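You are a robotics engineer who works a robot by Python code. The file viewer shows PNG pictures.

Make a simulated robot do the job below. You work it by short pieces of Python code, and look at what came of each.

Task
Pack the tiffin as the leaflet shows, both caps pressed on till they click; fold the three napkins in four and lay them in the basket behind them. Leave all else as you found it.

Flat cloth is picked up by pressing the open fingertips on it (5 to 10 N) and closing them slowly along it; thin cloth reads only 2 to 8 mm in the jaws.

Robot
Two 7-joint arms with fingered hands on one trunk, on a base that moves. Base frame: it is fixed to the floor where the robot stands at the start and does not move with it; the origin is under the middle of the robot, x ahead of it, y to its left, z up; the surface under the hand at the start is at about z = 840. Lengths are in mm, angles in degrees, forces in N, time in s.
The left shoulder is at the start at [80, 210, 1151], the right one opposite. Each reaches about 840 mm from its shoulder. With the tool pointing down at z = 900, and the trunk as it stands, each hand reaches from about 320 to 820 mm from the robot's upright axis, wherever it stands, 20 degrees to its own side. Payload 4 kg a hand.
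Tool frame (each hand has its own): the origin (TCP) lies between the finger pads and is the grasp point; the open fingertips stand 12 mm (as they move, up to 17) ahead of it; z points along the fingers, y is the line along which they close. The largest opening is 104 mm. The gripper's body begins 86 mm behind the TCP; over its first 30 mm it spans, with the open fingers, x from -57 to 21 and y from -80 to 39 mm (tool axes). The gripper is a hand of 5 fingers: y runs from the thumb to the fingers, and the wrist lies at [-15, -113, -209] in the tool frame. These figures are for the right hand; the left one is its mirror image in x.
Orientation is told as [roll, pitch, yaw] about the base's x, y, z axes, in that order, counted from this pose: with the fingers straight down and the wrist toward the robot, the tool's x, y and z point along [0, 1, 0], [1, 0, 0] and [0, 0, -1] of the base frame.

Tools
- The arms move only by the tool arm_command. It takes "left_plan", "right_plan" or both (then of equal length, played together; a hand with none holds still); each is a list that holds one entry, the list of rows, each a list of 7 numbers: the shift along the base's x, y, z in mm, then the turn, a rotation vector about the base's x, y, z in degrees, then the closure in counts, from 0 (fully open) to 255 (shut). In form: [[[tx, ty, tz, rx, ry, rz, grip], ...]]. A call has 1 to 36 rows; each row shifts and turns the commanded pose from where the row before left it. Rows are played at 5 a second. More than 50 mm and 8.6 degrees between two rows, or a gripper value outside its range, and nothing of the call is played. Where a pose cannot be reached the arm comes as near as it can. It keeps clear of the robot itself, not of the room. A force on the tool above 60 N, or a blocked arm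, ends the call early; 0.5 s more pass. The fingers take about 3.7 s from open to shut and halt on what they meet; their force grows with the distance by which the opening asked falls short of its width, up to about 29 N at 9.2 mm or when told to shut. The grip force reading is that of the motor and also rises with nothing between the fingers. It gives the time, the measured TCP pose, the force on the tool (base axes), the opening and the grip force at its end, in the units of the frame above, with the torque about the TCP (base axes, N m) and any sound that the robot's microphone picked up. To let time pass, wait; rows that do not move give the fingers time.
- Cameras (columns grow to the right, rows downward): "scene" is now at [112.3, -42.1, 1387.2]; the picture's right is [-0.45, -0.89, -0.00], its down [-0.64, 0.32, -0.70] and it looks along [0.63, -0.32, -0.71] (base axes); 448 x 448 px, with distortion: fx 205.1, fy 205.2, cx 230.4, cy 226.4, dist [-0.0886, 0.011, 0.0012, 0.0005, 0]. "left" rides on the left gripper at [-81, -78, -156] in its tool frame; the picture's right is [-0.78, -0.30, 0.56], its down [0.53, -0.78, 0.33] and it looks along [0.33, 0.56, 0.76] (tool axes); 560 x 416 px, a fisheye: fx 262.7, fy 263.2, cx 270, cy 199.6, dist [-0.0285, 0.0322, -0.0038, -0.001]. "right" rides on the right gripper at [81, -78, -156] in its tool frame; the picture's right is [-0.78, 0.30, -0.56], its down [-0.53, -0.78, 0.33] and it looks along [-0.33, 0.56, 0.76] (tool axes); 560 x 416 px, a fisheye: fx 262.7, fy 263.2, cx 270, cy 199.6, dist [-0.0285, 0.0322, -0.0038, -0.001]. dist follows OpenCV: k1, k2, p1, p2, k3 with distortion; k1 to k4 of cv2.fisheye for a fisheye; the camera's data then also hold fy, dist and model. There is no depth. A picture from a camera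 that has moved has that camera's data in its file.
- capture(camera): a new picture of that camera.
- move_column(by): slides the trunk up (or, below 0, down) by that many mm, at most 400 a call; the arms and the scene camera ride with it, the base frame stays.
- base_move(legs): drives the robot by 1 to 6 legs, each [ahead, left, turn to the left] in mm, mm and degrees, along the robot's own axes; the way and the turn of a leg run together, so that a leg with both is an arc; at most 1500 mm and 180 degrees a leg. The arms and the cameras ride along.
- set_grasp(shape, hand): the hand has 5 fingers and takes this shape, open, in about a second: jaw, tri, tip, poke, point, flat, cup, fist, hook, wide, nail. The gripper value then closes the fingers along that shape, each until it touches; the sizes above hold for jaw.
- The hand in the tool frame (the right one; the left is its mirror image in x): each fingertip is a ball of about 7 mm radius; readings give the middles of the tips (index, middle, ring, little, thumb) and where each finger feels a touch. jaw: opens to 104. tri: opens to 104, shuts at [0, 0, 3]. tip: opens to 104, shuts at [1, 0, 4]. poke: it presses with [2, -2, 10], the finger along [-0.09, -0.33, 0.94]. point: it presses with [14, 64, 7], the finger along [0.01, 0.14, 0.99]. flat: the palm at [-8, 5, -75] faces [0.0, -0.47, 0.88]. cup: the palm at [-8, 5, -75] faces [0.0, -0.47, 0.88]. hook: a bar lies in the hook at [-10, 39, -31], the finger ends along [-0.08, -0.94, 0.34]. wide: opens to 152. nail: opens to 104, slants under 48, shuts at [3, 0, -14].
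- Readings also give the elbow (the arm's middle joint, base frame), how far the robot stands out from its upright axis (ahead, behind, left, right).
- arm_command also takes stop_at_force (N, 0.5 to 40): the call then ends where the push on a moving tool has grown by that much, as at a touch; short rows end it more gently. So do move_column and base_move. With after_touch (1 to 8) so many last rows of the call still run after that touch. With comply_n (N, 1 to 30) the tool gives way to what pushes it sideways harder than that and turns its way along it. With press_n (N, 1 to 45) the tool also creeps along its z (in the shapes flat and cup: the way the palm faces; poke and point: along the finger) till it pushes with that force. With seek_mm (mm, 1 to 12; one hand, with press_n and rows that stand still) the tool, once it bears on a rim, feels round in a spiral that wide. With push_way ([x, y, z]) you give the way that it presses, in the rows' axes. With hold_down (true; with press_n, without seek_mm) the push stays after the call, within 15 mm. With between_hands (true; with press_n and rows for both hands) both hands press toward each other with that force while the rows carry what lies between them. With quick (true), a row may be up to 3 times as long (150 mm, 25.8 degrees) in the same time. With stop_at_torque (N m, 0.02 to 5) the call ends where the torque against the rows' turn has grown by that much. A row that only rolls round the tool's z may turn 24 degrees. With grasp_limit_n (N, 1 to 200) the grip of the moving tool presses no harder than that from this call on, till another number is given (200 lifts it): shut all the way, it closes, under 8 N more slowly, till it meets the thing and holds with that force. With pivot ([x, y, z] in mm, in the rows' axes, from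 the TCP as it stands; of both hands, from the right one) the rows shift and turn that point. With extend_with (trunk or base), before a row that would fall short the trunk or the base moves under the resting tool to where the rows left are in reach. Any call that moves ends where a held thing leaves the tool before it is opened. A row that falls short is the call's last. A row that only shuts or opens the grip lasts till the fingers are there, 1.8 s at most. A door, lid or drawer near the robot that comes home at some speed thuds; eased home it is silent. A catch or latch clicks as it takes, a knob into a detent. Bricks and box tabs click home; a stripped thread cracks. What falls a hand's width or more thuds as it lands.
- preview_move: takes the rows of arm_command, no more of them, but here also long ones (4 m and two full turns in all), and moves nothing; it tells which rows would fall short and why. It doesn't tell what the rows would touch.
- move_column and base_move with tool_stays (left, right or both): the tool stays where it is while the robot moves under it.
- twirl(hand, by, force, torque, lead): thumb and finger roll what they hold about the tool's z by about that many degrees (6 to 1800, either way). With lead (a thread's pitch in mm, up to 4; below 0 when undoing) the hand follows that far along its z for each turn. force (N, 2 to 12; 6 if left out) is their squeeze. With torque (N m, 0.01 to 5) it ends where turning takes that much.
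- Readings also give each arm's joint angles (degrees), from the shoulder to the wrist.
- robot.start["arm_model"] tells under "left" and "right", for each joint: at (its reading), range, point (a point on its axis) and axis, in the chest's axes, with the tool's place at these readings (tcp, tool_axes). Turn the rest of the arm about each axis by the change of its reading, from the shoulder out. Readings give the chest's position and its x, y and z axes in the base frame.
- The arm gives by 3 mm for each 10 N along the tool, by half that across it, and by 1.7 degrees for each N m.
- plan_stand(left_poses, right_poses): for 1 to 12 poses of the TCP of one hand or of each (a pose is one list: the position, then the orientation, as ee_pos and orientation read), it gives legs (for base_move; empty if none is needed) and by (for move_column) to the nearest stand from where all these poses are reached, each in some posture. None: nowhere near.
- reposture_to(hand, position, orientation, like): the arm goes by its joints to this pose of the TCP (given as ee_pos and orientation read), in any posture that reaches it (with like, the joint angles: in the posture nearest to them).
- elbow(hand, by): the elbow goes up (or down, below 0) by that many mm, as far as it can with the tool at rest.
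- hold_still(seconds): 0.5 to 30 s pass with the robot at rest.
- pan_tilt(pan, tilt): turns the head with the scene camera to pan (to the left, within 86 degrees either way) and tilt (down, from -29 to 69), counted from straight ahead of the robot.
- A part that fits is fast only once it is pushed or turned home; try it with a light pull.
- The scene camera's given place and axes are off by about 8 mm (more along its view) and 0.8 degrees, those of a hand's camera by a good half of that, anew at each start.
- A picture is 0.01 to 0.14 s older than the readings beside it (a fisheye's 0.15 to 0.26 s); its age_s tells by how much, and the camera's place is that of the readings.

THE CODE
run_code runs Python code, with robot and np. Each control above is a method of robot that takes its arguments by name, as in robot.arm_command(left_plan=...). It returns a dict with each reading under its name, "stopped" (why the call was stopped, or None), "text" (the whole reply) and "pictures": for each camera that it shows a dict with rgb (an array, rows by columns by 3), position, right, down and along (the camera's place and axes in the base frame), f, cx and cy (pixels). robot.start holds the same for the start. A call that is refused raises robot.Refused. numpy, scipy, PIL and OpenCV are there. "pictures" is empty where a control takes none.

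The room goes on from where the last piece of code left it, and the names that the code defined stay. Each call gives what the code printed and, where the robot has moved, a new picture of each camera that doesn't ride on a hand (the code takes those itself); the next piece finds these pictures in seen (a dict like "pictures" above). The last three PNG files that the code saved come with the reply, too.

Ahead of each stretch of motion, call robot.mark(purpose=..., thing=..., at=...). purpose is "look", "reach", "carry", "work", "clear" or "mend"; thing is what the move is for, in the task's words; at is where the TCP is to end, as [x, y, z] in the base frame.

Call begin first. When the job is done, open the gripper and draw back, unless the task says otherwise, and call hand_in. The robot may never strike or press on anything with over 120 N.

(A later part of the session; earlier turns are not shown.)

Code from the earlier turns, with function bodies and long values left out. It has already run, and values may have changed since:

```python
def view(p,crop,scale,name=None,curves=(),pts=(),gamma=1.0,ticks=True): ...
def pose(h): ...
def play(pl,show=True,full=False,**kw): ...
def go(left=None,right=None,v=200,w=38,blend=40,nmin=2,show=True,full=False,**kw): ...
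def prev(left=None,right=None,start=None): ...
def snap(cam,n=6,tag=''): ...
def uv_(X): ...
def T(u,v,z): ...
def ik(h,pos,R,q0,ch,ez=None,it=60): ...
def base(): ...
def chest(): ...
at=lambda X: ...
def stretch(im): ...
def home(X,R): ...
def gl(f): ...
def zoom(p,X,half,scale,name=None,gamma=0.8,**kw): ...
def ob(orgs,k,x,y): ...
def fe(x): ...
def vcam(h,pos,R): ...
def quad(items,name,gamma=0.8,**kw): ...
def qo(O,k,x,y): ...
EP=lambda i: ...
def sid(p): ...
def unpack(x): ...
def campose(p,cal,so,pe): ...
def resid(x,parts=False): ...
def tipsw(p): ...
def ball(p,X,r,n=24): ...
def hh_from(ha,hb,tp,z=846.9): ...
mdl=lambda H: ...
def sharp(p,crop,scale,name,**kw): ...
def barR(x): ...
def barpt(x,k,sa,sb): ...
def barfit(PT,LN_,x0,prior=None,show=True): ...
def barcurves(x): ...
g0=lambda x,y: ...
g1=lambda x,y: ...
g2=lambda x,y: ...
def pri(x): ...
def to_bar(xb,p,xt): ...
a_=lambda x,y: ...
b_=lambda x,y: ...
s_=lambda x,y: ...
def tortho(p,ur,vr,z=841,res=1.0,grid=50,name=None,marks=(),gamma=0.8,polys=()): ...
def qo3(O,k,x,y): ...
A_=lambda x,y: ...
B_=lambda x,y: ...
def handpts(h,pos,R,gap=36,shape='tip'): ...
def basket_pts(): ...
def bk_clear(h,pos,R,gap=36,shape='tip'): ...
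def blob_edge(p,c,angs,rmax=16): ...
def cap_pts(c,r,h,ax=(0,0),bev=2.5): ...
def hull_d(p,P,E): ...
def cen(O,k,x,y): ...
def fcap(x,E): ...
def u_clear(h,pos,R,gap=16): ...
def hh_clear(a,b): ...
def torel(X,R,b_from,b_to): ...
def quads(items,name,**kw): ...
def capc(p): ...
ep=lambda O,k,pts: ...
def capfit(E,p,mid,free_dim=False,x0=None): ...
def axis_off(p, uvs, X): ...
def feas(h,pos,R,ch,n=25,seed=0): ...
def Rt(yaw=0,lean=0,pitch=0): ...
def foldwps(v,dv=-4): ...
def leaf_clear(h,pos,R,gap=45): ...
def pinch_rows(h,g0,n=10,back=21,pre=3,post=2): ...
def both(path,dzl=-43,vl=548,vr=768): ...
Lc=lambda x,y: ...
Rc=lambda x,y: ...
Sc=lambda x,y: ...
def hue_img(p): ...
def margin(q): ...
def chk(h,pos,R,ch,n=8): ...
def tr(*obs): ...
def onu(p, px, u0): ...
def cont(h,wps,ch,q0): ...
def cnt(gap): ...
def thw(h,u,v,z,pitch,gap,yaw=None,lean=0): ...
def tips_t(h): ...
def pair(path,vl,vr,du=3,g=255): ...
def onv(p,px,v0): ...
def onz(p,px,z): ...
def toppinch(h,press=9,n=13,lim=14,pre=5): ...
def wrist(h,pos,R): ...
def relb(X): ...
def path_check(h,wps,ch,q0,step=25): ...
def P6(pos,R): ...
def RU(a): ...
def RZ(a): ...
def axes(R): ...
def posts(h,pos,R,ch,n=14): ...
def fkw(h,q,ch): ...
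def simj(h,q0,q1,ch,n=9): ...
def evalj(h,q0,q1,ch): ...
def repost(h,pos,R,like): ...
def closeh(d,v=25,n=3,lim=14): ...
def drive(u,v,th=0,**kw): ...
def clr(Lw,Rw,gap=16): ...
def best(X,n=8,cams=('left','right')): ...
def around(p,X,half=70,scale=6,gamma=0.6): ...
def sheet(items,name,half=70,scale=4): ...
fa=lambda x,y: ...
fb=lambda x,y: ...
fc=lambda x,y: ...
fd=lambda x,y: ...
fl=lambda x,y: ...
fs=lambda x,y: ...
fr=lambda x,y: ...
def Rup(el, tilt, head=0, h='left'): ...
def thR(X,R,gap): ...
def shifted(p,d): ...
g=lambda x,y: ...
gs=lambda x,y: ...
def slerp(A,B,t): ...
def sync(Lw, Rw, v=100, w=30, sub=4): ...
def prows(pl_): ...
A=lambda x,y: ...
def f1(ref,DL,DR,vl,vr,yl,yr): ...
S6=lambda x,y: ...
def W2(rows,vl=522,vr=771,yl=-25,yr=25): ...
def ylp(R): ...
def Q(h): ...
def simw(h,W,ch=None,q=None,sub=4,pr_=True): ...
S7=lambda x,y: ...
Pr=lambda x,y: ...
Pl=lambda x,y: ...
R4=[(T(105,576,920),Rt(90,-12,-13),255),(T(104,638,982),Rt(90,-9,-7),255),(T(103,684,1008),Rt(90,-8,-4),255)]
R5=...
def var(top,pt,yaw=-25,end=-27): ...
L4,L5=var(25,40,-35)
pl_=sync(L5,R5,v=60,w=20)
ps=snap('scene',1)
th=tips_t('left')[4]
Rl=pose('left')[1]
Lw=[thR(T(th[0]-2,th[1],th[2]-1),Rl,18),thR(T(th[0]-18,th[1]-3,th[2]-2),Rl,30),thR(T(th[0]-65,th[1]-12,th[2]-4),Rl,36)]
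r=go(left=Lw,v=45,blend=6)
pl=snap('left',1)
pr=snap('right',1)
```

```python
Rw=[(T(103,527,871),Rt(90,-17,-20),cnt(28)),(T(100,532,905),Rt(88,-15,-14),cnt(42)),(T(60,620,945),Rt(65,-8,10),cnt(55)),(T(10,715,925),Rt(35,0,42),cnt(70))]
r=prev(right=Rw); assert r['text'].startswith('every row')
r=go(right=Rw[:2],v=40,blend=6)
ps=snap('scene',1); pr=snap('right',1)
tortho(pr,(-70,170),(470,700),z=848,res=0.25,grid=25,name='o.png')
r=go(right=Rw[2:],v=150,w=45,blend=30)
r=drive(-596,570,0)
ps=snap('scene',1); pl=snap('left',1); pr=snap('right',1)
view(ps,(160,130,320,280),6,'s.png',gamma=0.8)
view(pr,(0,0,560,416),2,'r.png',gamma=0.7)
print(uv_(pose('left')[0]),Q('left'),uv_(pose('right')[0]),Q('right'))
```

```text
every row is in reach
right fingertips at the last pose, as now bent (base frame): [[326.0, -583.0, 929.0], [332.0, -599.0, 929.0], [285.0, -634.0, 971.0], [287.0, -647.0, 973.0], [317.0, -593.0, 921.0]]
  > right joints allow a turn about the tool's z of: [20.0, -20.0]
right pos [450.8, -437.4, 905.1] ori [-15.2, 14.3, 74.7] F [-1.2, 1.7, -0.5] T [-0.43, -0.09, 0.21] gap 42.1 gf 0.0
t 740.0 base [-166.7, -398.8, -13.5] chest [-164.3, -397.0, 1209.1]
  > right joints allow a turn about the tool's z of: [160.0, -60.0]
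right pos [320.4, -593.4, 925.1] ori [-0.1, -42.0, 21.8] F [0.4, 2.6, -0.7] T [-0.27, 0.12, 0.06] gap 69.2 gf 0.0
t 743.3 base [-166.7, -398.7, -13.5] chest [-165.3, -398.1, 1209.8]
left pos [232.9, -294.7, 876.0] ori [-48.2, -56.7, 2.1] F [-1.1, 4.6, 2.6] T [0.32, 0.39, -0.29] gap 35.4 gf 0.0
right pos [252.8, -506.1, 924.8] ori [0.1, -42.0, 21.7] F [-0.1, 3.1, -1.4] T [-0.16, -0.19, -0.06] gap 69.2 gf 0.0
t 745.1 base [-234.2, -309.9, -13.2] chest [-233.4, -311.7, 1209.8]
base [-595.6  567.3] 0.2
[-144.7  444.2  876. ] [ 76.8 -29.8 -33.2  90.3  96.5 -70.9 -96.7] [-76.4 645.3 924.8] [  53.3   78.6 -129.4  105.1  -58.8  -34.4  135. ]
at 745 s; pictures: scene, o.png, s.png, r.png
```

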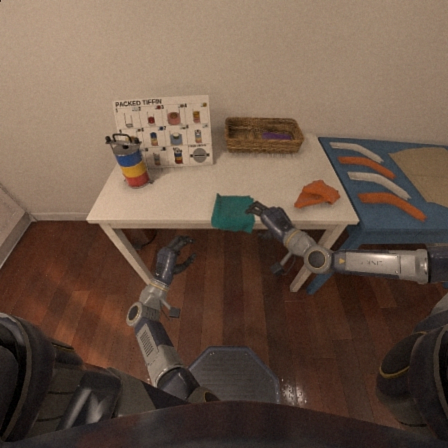

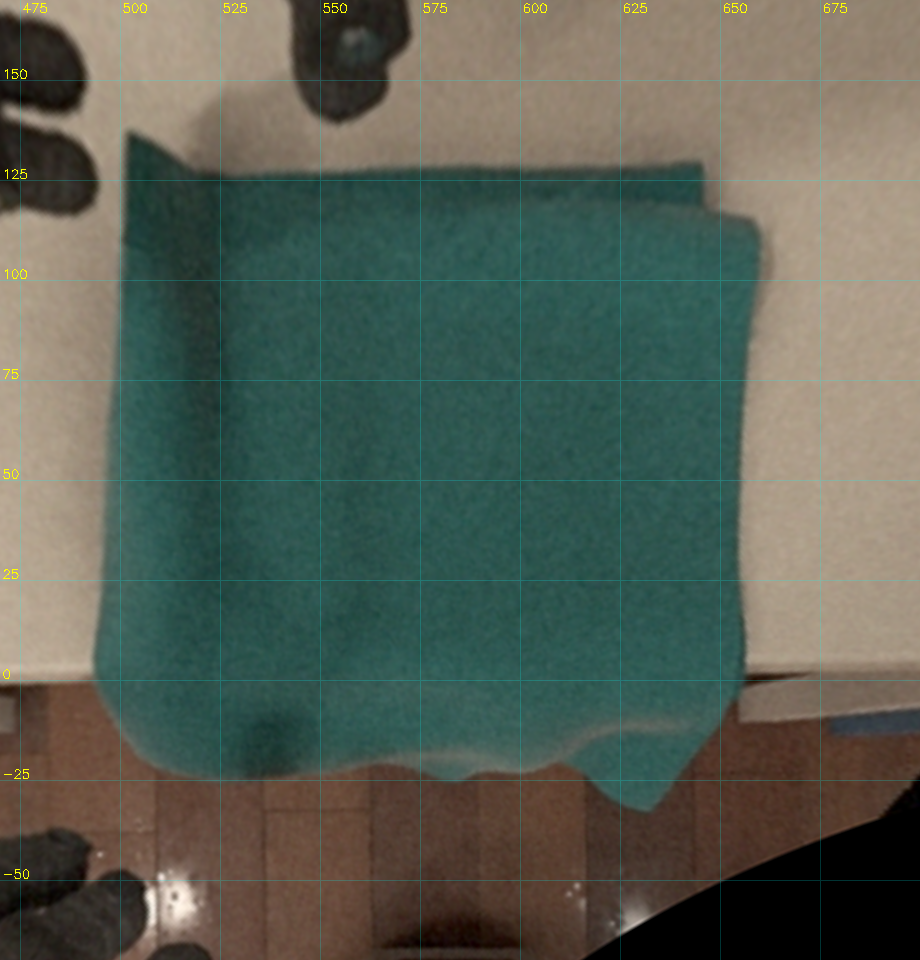

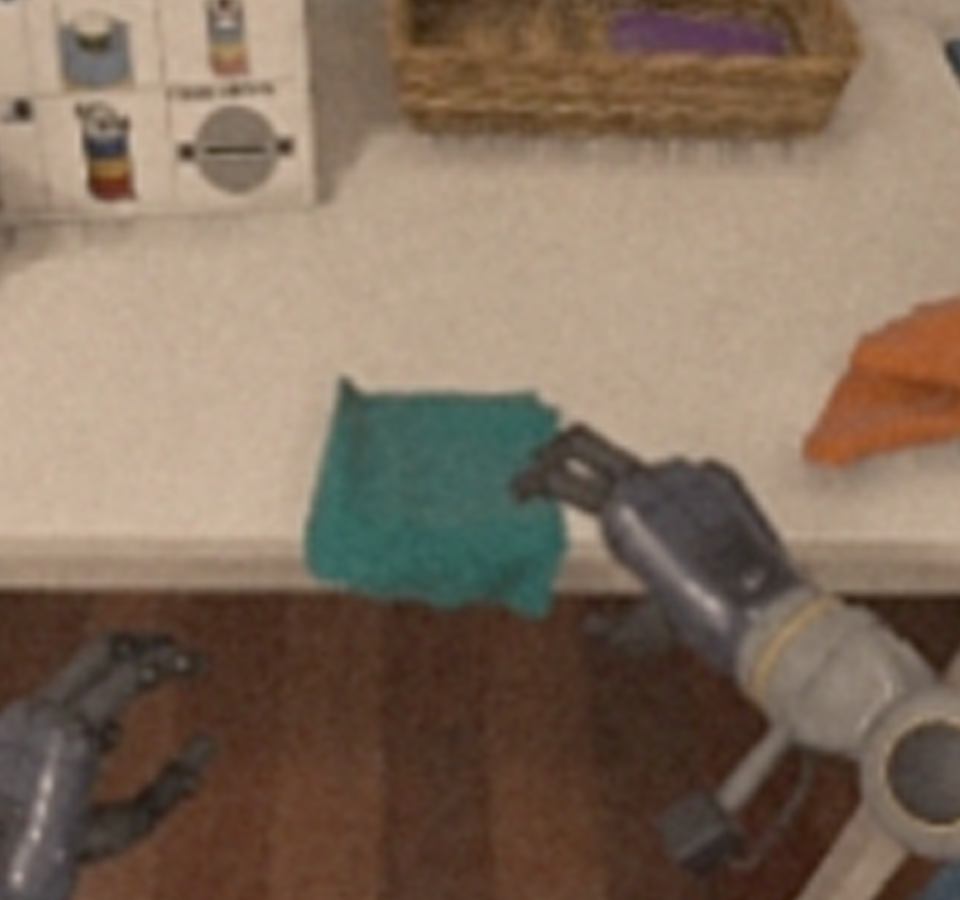

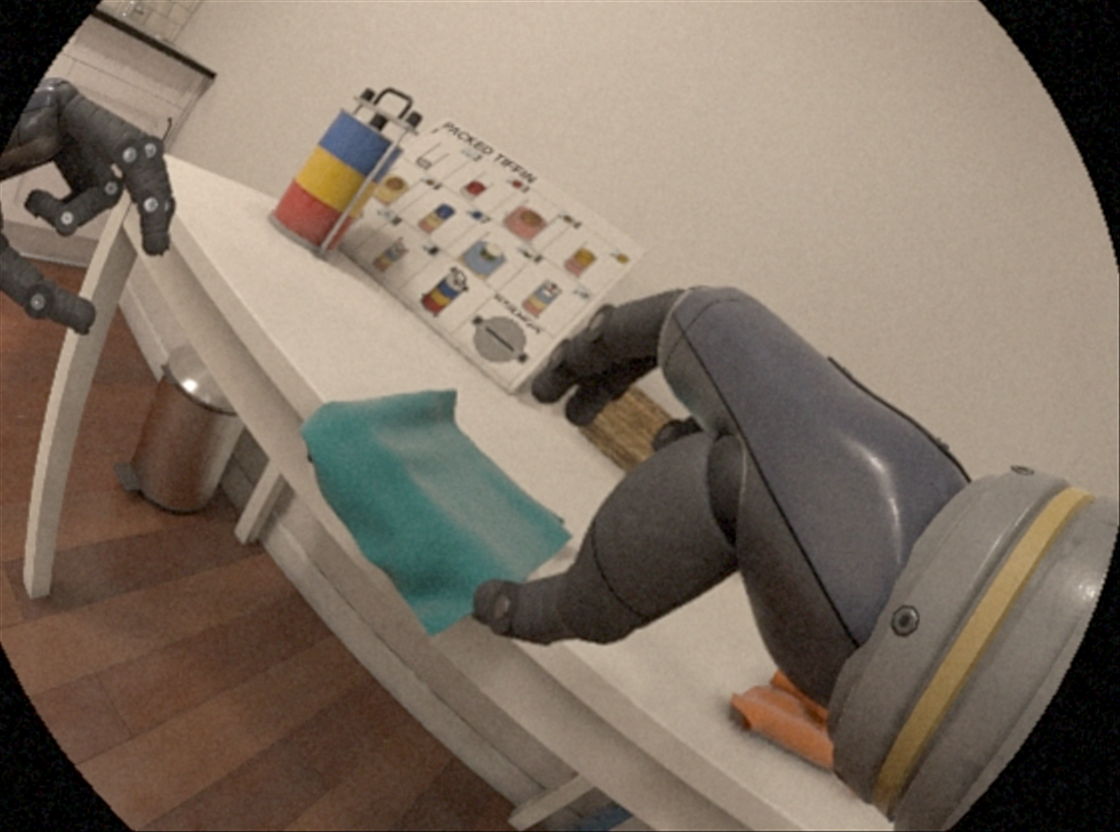

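```python
ch=chest()
like=[73,49,-130,94,88,26,-42]
cands={'left':[(T(-100,480,835),Rt(-30,0,50)),(T(-90,490,825),Rt(-28,0,60))],'right':[(T(-100,660,835),Rt(30,0,50)),(T(-90,650,830),Rt(25,0,62))]}
for h in cands:
    for p,Rr in cands[h]:
        q1,e=ik(h,p,Rr,np.array(like,float),ch)
        print(h,np.round(uv_(p)),np.round(q1),round(float(e),2),margin(q1))
        print('   ',evalj(h,Q(h),q1,ch))
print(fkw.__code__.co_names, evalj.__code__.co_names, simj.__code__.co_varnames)
```

```text
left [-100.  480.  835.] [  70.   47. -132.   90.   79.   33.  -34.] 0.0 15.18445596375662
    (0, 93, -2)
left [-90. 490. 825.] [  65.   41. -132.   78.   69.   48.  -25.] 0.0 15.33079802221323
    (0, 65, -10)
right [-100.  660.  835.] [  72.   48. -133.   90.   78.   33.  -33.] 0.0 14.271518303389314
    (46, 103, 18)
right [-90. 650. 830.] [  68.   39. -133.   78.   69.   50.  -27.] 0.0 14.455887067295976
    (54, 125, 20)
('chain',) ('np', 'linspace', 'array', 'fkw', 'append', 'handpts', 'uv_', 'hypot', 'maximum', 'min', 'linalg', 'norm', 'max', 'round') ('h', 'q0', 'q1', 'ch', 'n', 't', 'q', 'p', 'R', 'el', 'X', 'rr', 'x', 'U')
at 745 s; pictures: none, as the robot has not moved
```

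```python
def jclear(h,q0,q1,ch,gap=60,other=None,n=21):
    md=1e9;mh=1e9;rows=[]
    for t in np.linspace(0,1,n):
        q=q0+(q1-q0)*t
        out=fkw(h,q,ch); p,Rr=out[0],out[1]
        HP=handpts(h,p,Rr,gap,'tip')
        X=np.array([x[0] for x in HP]) if isinstance(HP,list) else HP[0]
        rr=np.array([x[1] for x in HP]) if isinstance(HP,list) else HP[1]
        U=np.array([uv_(x) for x in X])
        du=np.maximum(-30-U[:,0],0); dz=np.maximum(U[:,2]-860,0)+np.maximum(750-U[:,2],0)
        d=(np.hypot(du,dz)-rr).min(); md=min(md,d)
        if other is not None:
            mh=min(mh,(np.linalg.norm(X[:,None]-other[0][None],axis=2)-rr[:,None]-other[1][None]).min())
        rows.append((round(t,2),np.round(uv_(p)),round(d)))
    return round(md),round(mh),rows
def HPs(h,p,Rr,gap=60):
    HP=handpts(h,p,Rr,gap,'tip')
    return (np.array([x[0] for x in HP]),np.array([x[1] for x in HP])) if isinstance(HP,list) else HP
oL=HPs('left',*pose('left')); oR=HPs('right',*pose('right'))
for h,ot in(('left',oR),('right',oL)):
    for p,Rr in cands[h]+([(T(-130,680,860),Rt(30,0,50)),(T(-110,680,900),Rt(30,0,50))] if h=='right' else []):
        q1,e=ik(h,p,Rr,np.array(like,float),ch)
        a,b,rows=jclear(h,Q(h),q1,ch,other=ot,n=11)
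        print(h,np.round(uv_(p)),a,b,[(tuple(r[1]),r[2]) for r in rows[2:10:2]])
```

```text
left [-100.  480.  835.] 18 106 [((np.float64(-78.0), np.float64(449.0), np.float64(894.0)), 59), ((np.float64(-39.0), np.float64(473.0), np.float64(902.0)), 27), ((np.float64(-33.0), np.float64(498.0), np.float64(892.0)), 18), ((np.float64(-55.0), np.float64(504.0), np.float64(866.0)), 24)]
left [-90. 490. 825.] -7 123 [((np.float64(-78.0), np.float64(460.0), np.float64(867.0)), 31), ((np.float64(-39.0), np.float64(483.0), np.float64(853.0)), 8), ((np.float64(-27.0), np.float64(499.0), np.float64(839.0)), -5), ((np.float64(-44.0), np.float64(502.0), np.float64(829.0)), -7)]
right [-100.  660.  835.] 39 120 [((np.float64(-116.0), np.float64(672.0), np.float64(832.0)), 50), ((np.float64(-169.0), np.float64(654.0), np.float64(790.0)), 90), ((np.float64(-188.0), np.float64(620.0), np.float64(798.0)), 108), ((np.float64(-156.0), np.float64(611.0), np.float64(827.0)), 96)]
right [-90. 650. 830.] 34 93 [((np.float64(-121.0), np.float64(662.0), np.float64(820.0)), 55), ((np.float64(-177.0), np.float64(633.0), np.float64(776.0)), 95), ((np.float64(-192.0), np.float64(590.0), np.float64(790.0)), 112), ((np.float64(-151.0), np.float64(585.0), np.float64(824.0)), 94)]
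right [-130.  680.  860.] 42 136 [((np.float64(-126.0), np.float64(678.0), np.float64(833.0)), 59), ((np.float64(-188.0), np.float64(665.0), np.float64(795.0)), 108), ((np.float64(-212.0), np.float64(634.0), np.float64(809.0)), 132), ((np.float64(-183.0), np.float64(628.0), np.float64(845.0)), 125)]
right [-110.  680.  900.] 44 138 [((np.float64(-118.0), np.float64(676.0), np.float64(845.0)), 53), ((np.float64(-172.0), np.float64(662.0), np.float64(816.0)), 98), ((np.float64(-192.0), np.float64(632.0), np.float64(836.0)), 120), ((np.float64(-162.0), np.float64(628.0), np.float64(878.0)), 111)]
at 745 s; pictures: none, as the robot has not moved
```

```python
robot.mark(purpose="reach",thing="teal napkin (folded in four)",at=[float(x) for x in T(-5,520,853)])
r=repost('left',T(-112,478,838),Rt(-30,0,48),[71,48,-131,92,82,30,-37])
print(Q('left'))
try:
    r=repost('right',T(-100,660,832),Rt(30,0,50),[72,48,-133,90,78,33,-33])
except robot.Refused as e: print('refused',e)
ps=snap('scene',1); pl=snap('left',1); pr=snap('right',1)
view(pl,(160,140,460,400),4,'l.png',gamma=0.7)
view(pr,(80,140,380,400),4,'r.png',gamma=0.7)
print(uv_(pose('left')[0]),Q('left'),uv_(pose('right')[0]),Q('right'))
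```

```text
left pos [256.9, -335.6, 838.6] ori [0.1, -47.9, -43.5] F [-0.3, 3.5, 2.6] T [0.16, 0.28, -0.27] gap 35.4 gf 0.1
   tips [[-9.2, 24.5, 4.5], [8.9, 24.6, 4.0], [24.7, -6.9, -55.2], [36.2, -8.5, -62.4], [0.3, -25.8, 3.1]] 
    q [76.3, 46.4, -132.9, 94.1, 79.7, 27.8, -38.4] elbow [-21.0, 85.0, 1013.0]
t 748.6 base [-234.2, -309.9, -13.2] chest [-232.8, -310.8, 1210.2]
[  76.3   46.4 -132.9   94.1   79.7   27.8  -38.4]
right pos [226.2, -515.2, 831.5] ori [0.2, -49.9, 16.4] F [-0.7, 3.8, 0.3] T [-0.09, 0.04, -0.16] gap 69.2 gf 0.0
   tips [[9.3, 41.8, 4.4], [-9.1, 41.5, 4.0], [-25.0, -6.4, -54.8], [-36.5, -9.4, -62.2], [0.2, -43.2, 3.0]] 
    q [74.2, 46.3, -132.2, 89.9, 74.6, 31.3, -31.6] elbow [-209.0, -759.0, 1012.0]
t 752.4 base [-234.2, -309.9, -13.2] chest [-233.2, -310.8, 1210.0]
[-111.9  478.8  838.2] [  76.2   46.3 -132.8   94.1   79.8   27.7  -38.5] [-100.1  660.3  831.5] [  74.2   46.3 -132.2   89.9   74.6   31.3  -31.6]
at 752 s; pictures: scene, l.png, r.png
```

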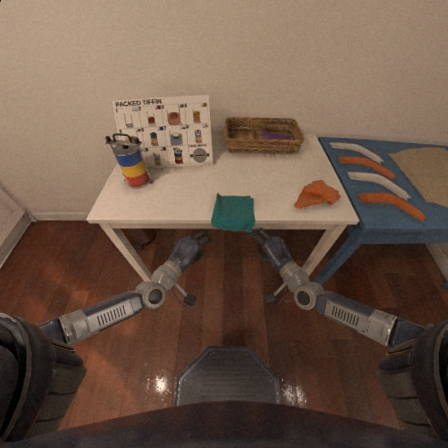

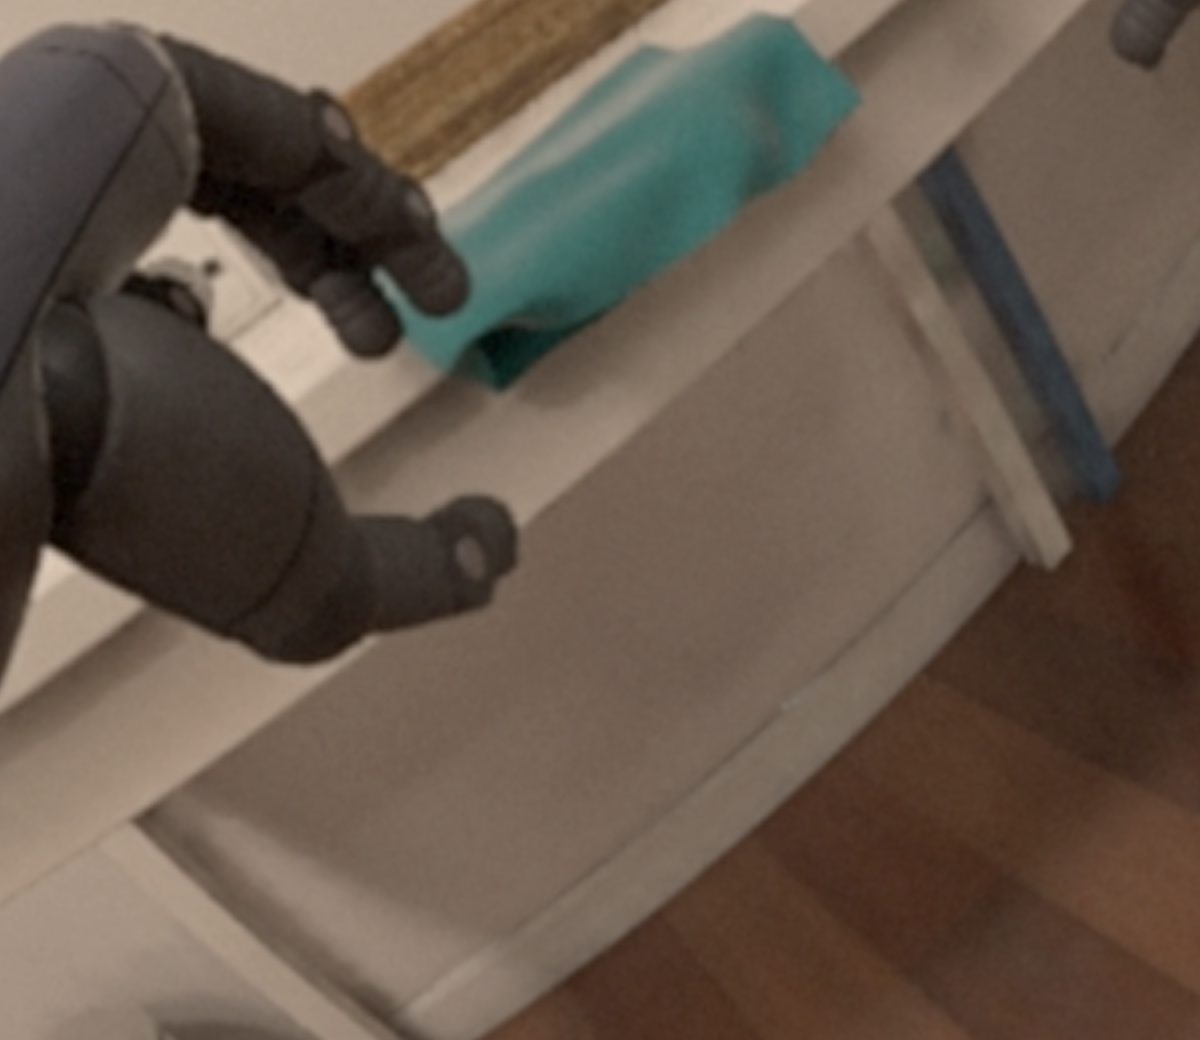

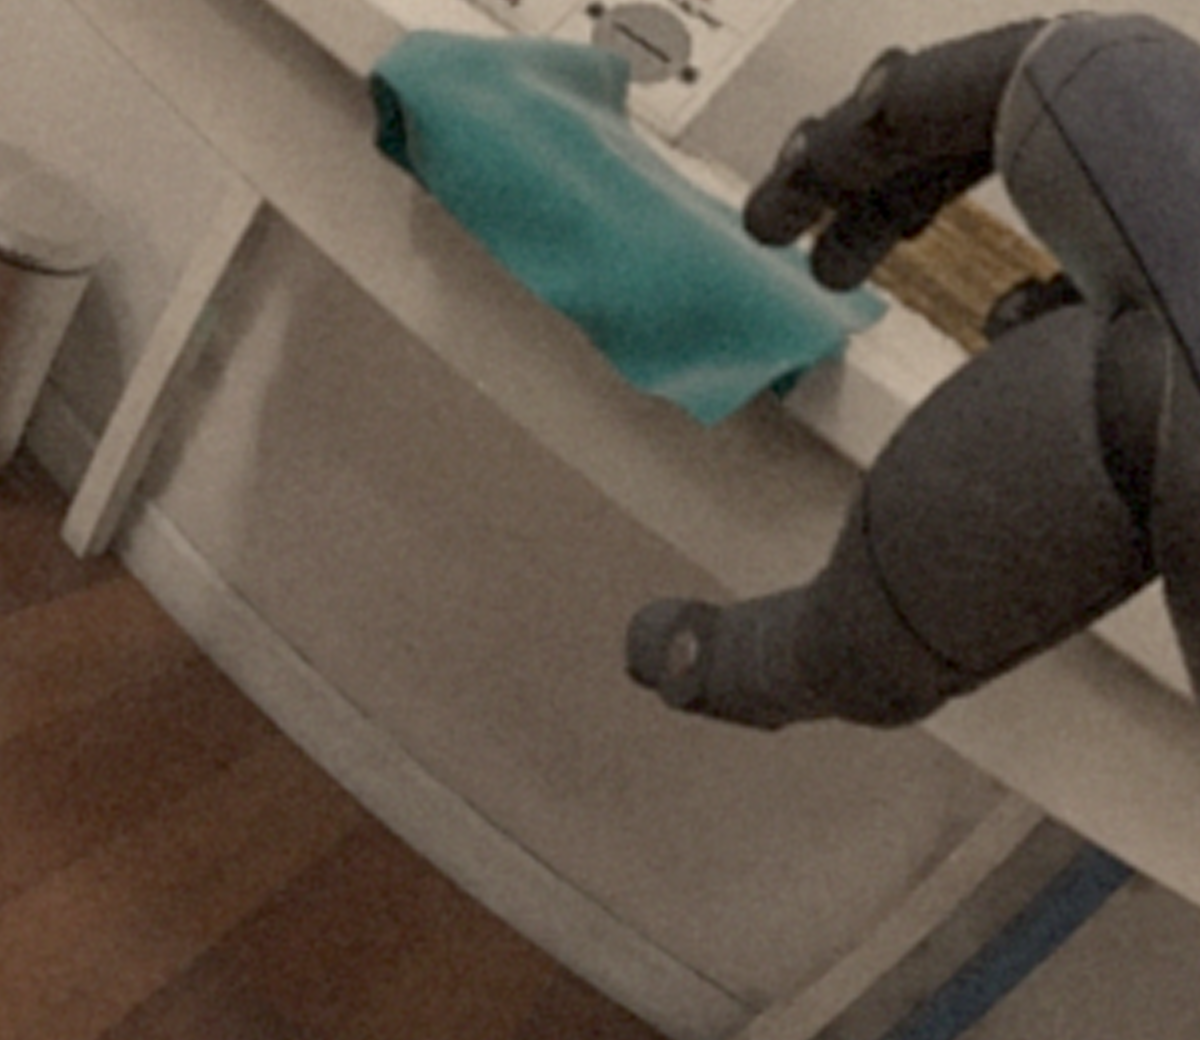

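```python
Pl=lambda x,y:(160+x/4,140+y/4); Pr=lambda x,y:(80+x/4,140+y/4)
print('low left',tr((pl,Pl(500,390)),(pr,Pr(377,150))))
print('B_r',tr((pl,Pl(860,100)),(pr,Pr(708,425))))
print('B_l',[np.round(onu(pr,Pr(785,398),u)) for u in(-10,-5,0)])
for u in(-18,-10,-2):
    print(u,'l',[np.round(onu(pl,Pl(*p),u)) for p in[(550,352),(600,317),(660,272),(720,228)]])
    print(u,'r',[np.round(onu(pr,Pr(*p),u)) for p in[(420,183),(480,245),(540,297),(600,352)]])
```

```text
low left (array([  2.9, 507.7, 802.9]), [array([-0.2, -0.3]), array([-0.2,  0.3])])
B_r (array([-29.8, 647.2, 808.9]), [array([-0.4, -0.5]), array([-0.5,  0.6])])
B_l [array([-10., 657., 824.]), array([ -5., 657., 823.]), array([  0., 657., 822.])]
-18 l [array([-18., 523., 807.]), array([-18., 541., 806.]), array([-18., 564., 805.]), array([-18., 587., 803.])]
-18 r [array([-18., 538., 809.]), array([-18., 565., 806.]), array([-18., 588., 806.]), array([-18., 611., 804.])]
-10 l [array([-10., 524., 805.]), array([-10., 543., 804.]), array([-10., 566., 803.]), array([-10., 591., 801.])]
-10 r [array([-10., 534., 807.]), array([-10., 562., 804.]), array([-10., 586., 804.]), array([-10., 609., 802.])]
-2 l [array([ -2., 526., 803.]), array([ -2., 545., 802.]), array([ -2., 569., 801.]), array([ -2., 594., 799.])]
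-2 r [array([ -2., 530., 805.]), array([ -2., 558., 802.]), array([ -2., 583., 802.]), array([ -2., 607., 800.])]
at 752 s; pictures: none, as the robot has not moved
```

```python
def kn_clear(h,W):
    s=1 if h=='left' else -1
    out=[]
    for p,Rr,c in W:
        d=[]
        for k in[(30*s,4,-33),(28*s,22,-45),(44*s,0,-42)]:
            U=uv_(p+Rr@np.array(k,float)); ue=2.5+(U[1]-480)*4.5/320
            d.append(np.hypot(max(ue-U[0],0),max(U[2]-841,0)))
        out.append(round(min(d),1))
    return out
Lw=[thw('left',-55,497,788,70,80,yaw=-27),thw('left',-15,511,785,84,96,yaw=-23),thw('left',11,521,787,87,99,yaw=-22)]
Lw2=[thw('left',10,521,802,84,92,yaw=-23),thw('left',2,520,805,79,84,yaw=-24),thw('left',-5,519,811,73,74,yaw=-26),thw('left',-7,519,823,66,58,yaw=-28),thw('left',-8,519,835,61,46,yaw=-30)]
Rw=[thw('right',-65,640,790,66,80,yaw=28),thw('right',-45,630,786,78,92,yaw=26)]
print(kn_clear('left',Lw+Lw2))
clr(Lw+Lw2,[Rw[0]]+[Rw[1]]*7,90)
r=prev(left=Lw+Lw2,right=Rw)
simw('left',Lw+Lw2);
```

```text
[np.float64(58.5), np.float64(33.7), np.float64(14.1), np.float64(22.4), np.float64(25.8), np.float64(30.1), np.float64(35.5), np.float64(42.8)]
0 0 bk 457 459 hh 96 umax -17
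0 0.33 bk 450 457 hh 84 umax -10
0 0.66 bk 443 456 hh 71 umax -3
0 1 bk 436 454 hh 58 umax 3
1 0 bk 436 454 hh 58 umax 3
1 0.33 bk 429 454 hh 57 umax 10
1 0.66 bk 422 454 hh 57 umax 17
1 1 bk 414 454 hh 57 umax 24
2 0 bk 414 454 hh 57 umax 24
2 0.33 bk 413 454 hh 57 umax 26
2 0.66 bk 411 454 hh 57 umax 27
2 1 bk 410 454 hh 57 umax 28
3 0 bk 410 454 hh 57 umax 28
3 0.33 bk 410 454 hh 57 umax 28
3 0.66 bk 410 454 hh 57 umax 28
3 1 bk 410 454 hh 58 umax 28
4 0 bk 410 454 hh 58 umax 28
4 0.33 bk 410 454 hh 60 umax 28
4 0.66 bk 409 454 hh 63 umax 28
4 1 bk 409 454 hh 66 umax 28
5 0 bk 409 454 hh 66 umax 28
5 0.33 bk 408 454 hh 70 umax 30
5 0.66 bk 406 454 hh 75 umax 31
5 1 bk 404 454 hh 81 umax 33
6 0 bk 404 454 hh 81 umax 33
6 0.33 bk 404 454 hh 86 umax 33
6 0.66 bk 403 454 hh 89 umax 34
6 1 bk 402 454 hh 88 umax 35
every row is in reach
left fingertips at the last pose, as now bent (base frame): [[362.0, -424.0, 882.0], [375.0, -411.0, 883.0], [337.0, -353.0, 884.0], [340.0, -341.0, 886.0], [351.0, -400.0, 840.0]]
right fingertips at the last pose, as now bent (base frame): [[305.0, -485.0, 880.0], [309.0, -502.0, 880.0], [247.0, -533.0, 845.0], [242.0, -545.0, 844.0], [289.0, -498.0, 797.0]]
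left [-43. 503. 834.] [  49.   36. -118.   62.   62.   58.  -16.] err 0.0 margin 29.0
left [-12. 512. 841.] [ 23.  33. -99.  37.  62.  78.  -9.] err 0.0 margin 35.0
left [ 11. 521. 845.] [  8.  35. -91.  23.  67.  84.  -5.] err 0.0 margin 21.0
left [ 12. 522. 856.] [ 18.  35. -96.  35.  64.  76.  -9.] err 0.0 margin 33.0
left [  8. 523. 855.] [  27.   36. -100.   45.   63.   68.  -12.] err 0.0 margin 43.0
left [  4. 524. 855.] [  35.   37. -105.   54.   63.   58.  -14.] err 0.0 margin 42.0
left [  4. 525. 858.] [  41.   40. -107.   63.   66.   46.  -17.] err 0.0 margin 40.0
left [  3. 525. 864.] [  45.   42. -108.   69.   68.   38.  -19.] err 0.0 margin 39.0
at 752 s; pictures: scene
```

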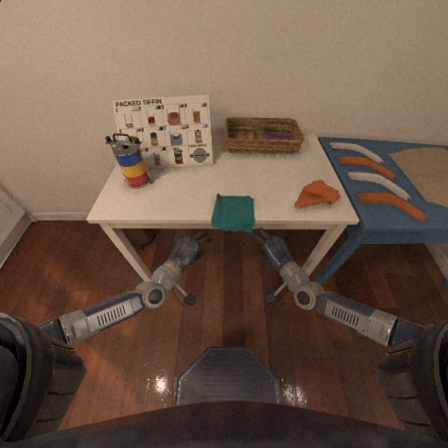

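```python
Lw[-1]=thw('left',11,521,788,85,98,yaw=-22)
print(kn_clear('left',Lw))
r=go(left=Lw+Lw2[:1],right=Rw,v=60,w=25,blend=8)
pl=snap('left',1); pr=snap('right',1)
view(pl,(160,160,460,400),4,'l.png',gamma=0.55)
view(pr,(40,100,340,360),4,'r.png',gamma=0.55)
print(uv_(pose('left')[0]),Q('left'),tips_t('left')[4],uv_(pose('right')[0]),Q('right'))
```

```text
[np.float64(58.5), np.float64(33.7), np.float64(13.9)]
  > left joints allow a turn about the tool's z of: [330.0, -150.0]
  > right joints allow a turn about the tool's z of: [150.0, -320.0]
left pos [367.8, -406.2, 855.6] ori [-2.0, -84.3, -34.3] F [-2.0, 4.7, 2.2] T [0.52, 0.6, -0.3] gap 91.7 gf 0.0
right pos [295.1, -496.1, 839.8] ori [-0.3, -78.0, 12.6] F [-0.3, 2.1, 0.6] T [-0.26, 0.05, 0.05] gap 90.3 gf 0.0
t 756.7 base [-234.2, -309.9, -13.2] chest [-232.4, -311.1, 1210.0]
[ 12.4 521.4 855.6] [ 18.8  34.8 -94.7  35.5  62.7  76.4  -8.5] [  9.8 520.7 802.7] [-37.5 625.7 839.8] [  42.7   32.7 -111.8   53.2   57.9   68.5  -13. ]
at 757 s; pictures: scene, l.png, r.png
```

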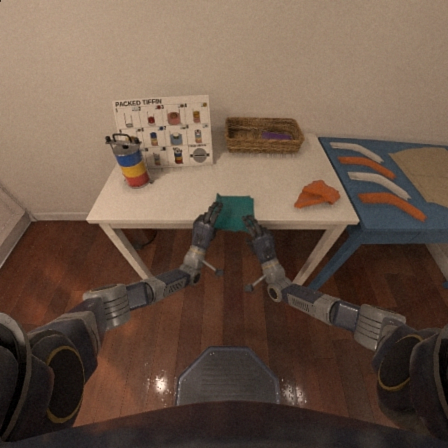

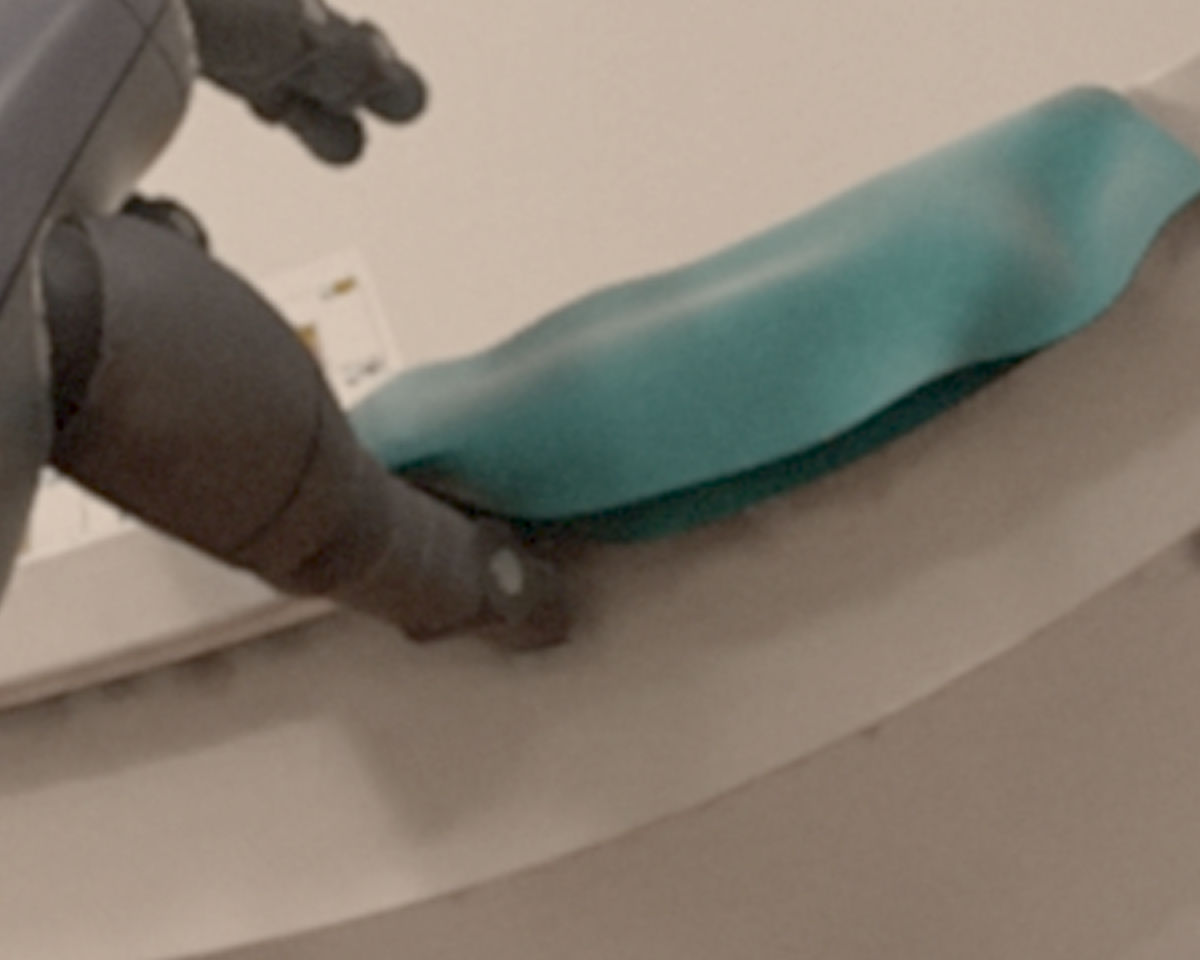

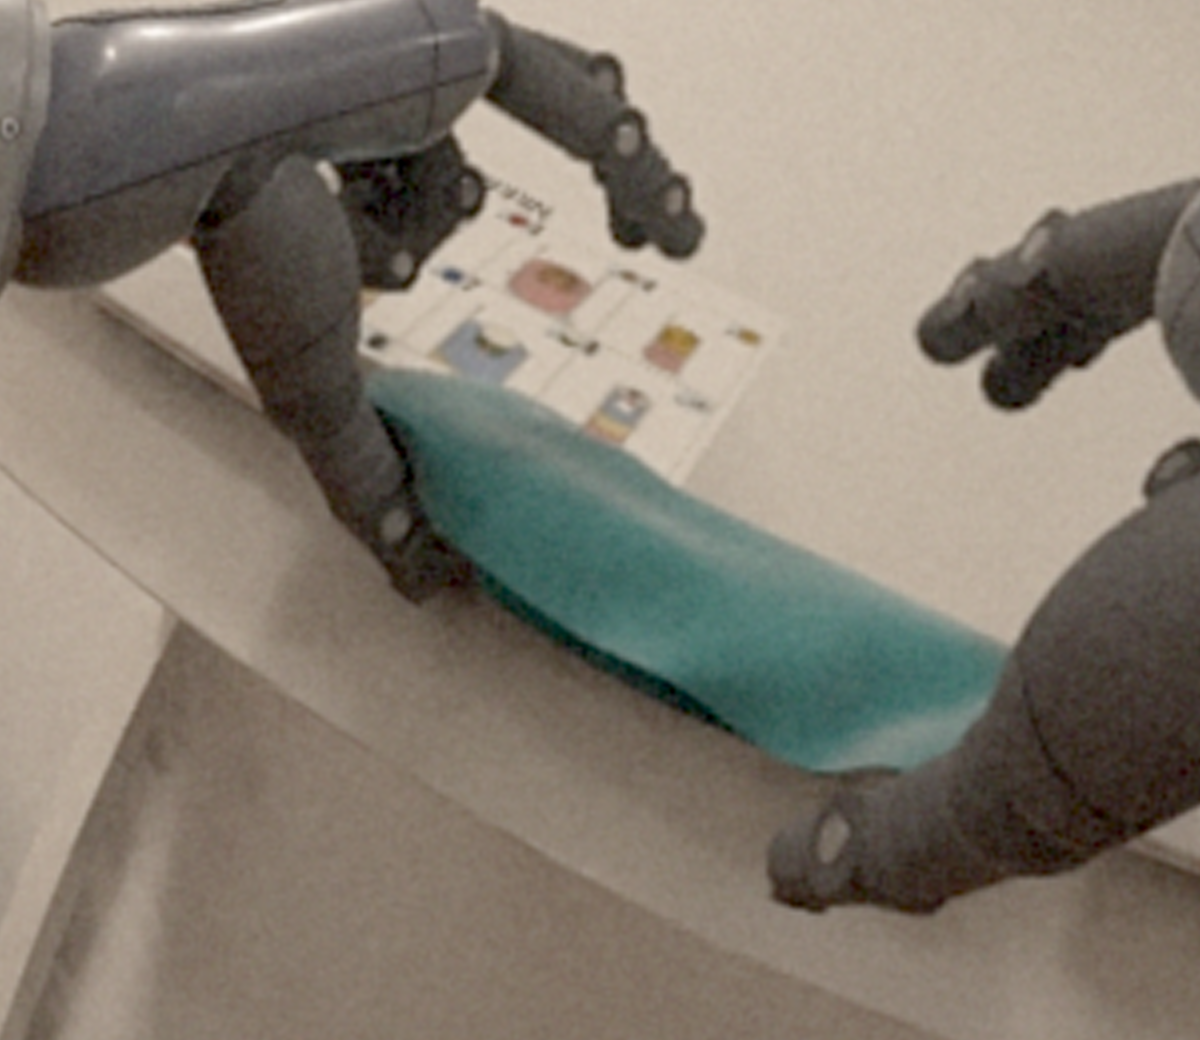

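```python
r=go(left=Lw2[1:],v=30,w=20,blend=4)
pl=snap('left',1); pr=snap('right',1); ps=snap('scene',1)
view(pl,(160,160,460,400),4,'l.png',gamma=0.55)
view(pr,(40,80,340,340),4,'r.png',gamma=0.55)
view(ps,(180,170,290,260),8,'s.png',gamma=0.8)
print(uv_(pose('left')[0]),Q('left'),tips_t('left')[4])
```

```text
> left joints allow a turn about the tool's z of: [160.0, -130.0]
left pos [357.7, -407.4, 863.7] ori [-0.1, -60.7, -43.5] F [-0.7, 4.7, 3.4] T [0.39, 0.47, -0.48] gap 44.5 gf 0.1
t 759.2 base [-234.2, -309.9, -13.2] chest [-232.4, -310.9, 1210.2]
[  2.8 524.9 863.7] [  45.7   42.3 -108.4   69.6   67.2   37.2  -19. ] [ -7.7 519.6 835.2]
at 760 s; pictures: scene, l.png, r.png, s.png
```

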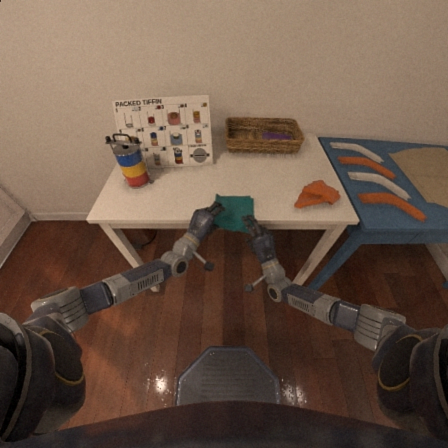

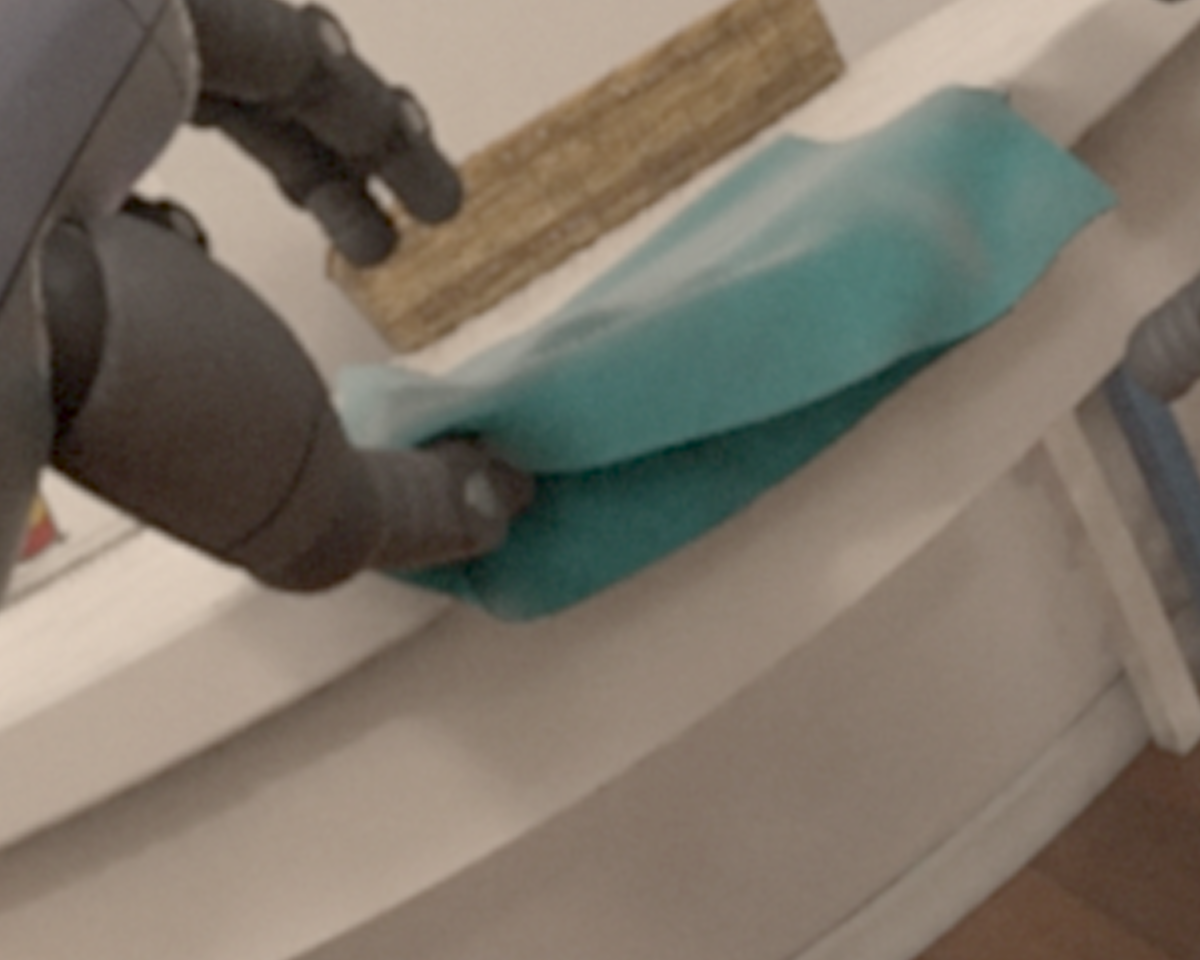

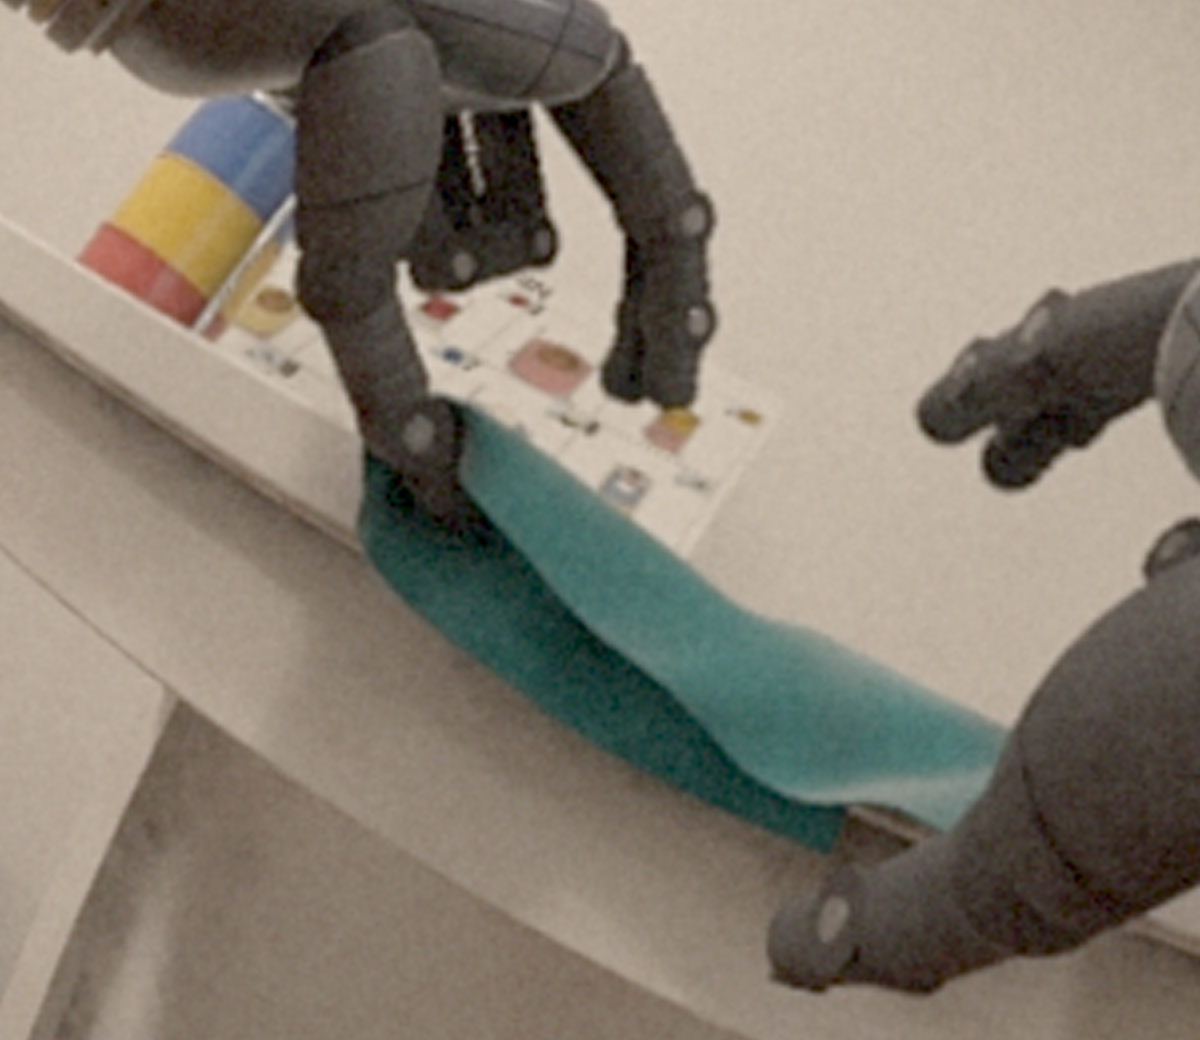

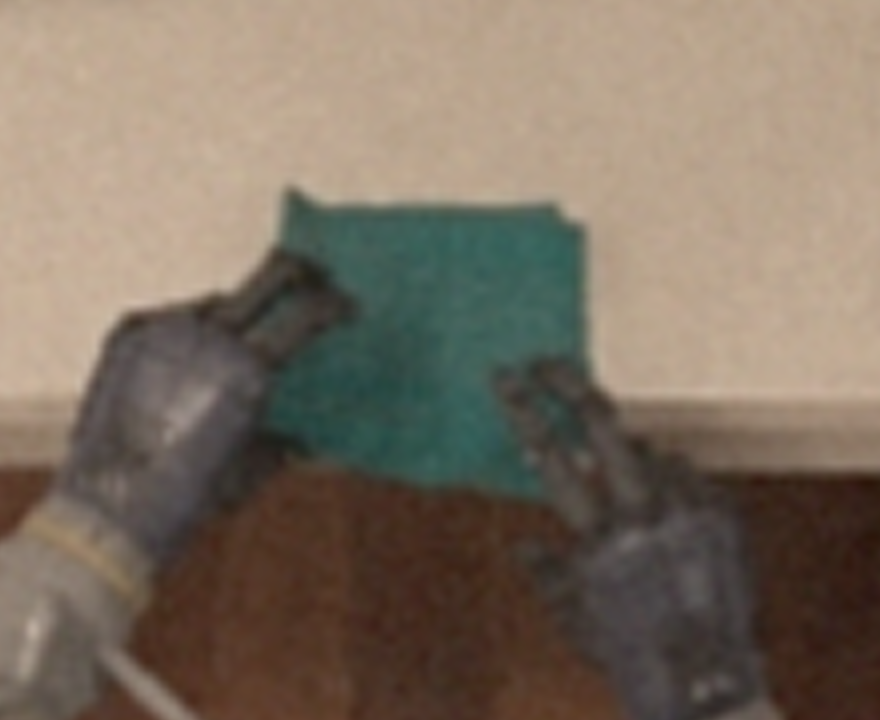

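```python
r=closeh({'left':[(T(-3,521,855),Rt(-30,0,58),255)]})
Rw=[thw('right',-15,615,785,84,96,yaw=23),thw('right',11,604,787,85,98,yaw=22)]
Lnow=[(pose('left')[0],pose('left')[1],255)]
print(kn_clear('right',Rw)); clr(Lnow*2,Rw,90)
r=prev(right=Rw); assert r['text'].startswith('every row')
r=go(right=Rw,v=50,w=25,blend=8)
pl=snap('left',1); pr=snap('right',1); ps=snap('scene',1)
view(pl,(200,140,500,380),4,'l.png',gamma=0.55)
view(pr,(40,120,340,380),4,'r.png',gamma=0.55)
print(uv_(pose('right')[0]),Q('right'),tips_t('right')[4])
```

```text
> left joints allow a turn about the tool's z of: [280.0, -320.0]
left pos [352.7, -402.6, 855.0] ori [0.2, -58.1, -43.7] F [-0.5, 3.8, 4.3] T [0.46, 0.47, -0.22] gap 0.0 gf 14.0
    left_mean force [-0.46, 3.89, 3.93]
   tips [[-7.2, 3.4, 4.8], [6.3, 4.3, 4.5], [25.3, -7.5, -59.4], [36.2, -8.0, -64.8], [0.2, -10.4, 4.0]] 
    q [47.7, 42.4, -109.7, 71.5, 69.0, 34.4, -21.3] elbow [50.0, 9.0, 993.0]
t 763.0 base [-234.2, -309.9, -13.2] chest [-232.5, -310.9, 1209.6]
[np.float64(36.2), np.float64(14.7)]
0 0 bk 407 434 hh 70 umax 31
0 0.33 bk 407 425 hh 65 umax 31
0 0.66 bk 407 417 hh 61 umax 31
0 1 bk 407 409 hh 58 umax 31
every row is in reach
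right fingertips at the last pose, as now bent (base frame): [[356.0, -476.0, 897.0], [359.0, -493.0, 897.0], [298.0, -520.0, 842.0], [293.0, -532.0, 840.0], [348.0, -487.0, 790.0]]
  > right joints allow a turn about the tool's z of: [160.0, -340.0]
right pos [349.5, -485.9, 844.2] ori [-3.2, -85.1, 12.0] F [-0.4, 2.6, 0.6] T [-0.04, 0.02, 0.15] gap 97.4 gf 0.2
t 766.0 base [-234.2, -309.9, -13.2] chest [-232.2, -310.6, 1209.6]
[ 13.  603.2 844.2] [ 11.9  34.1 -91.   28.8  64.5  79.8  -7.9] [ 11.3 603.9 786.6]
at 767 s; pictures: scene, l.png, r.png
```

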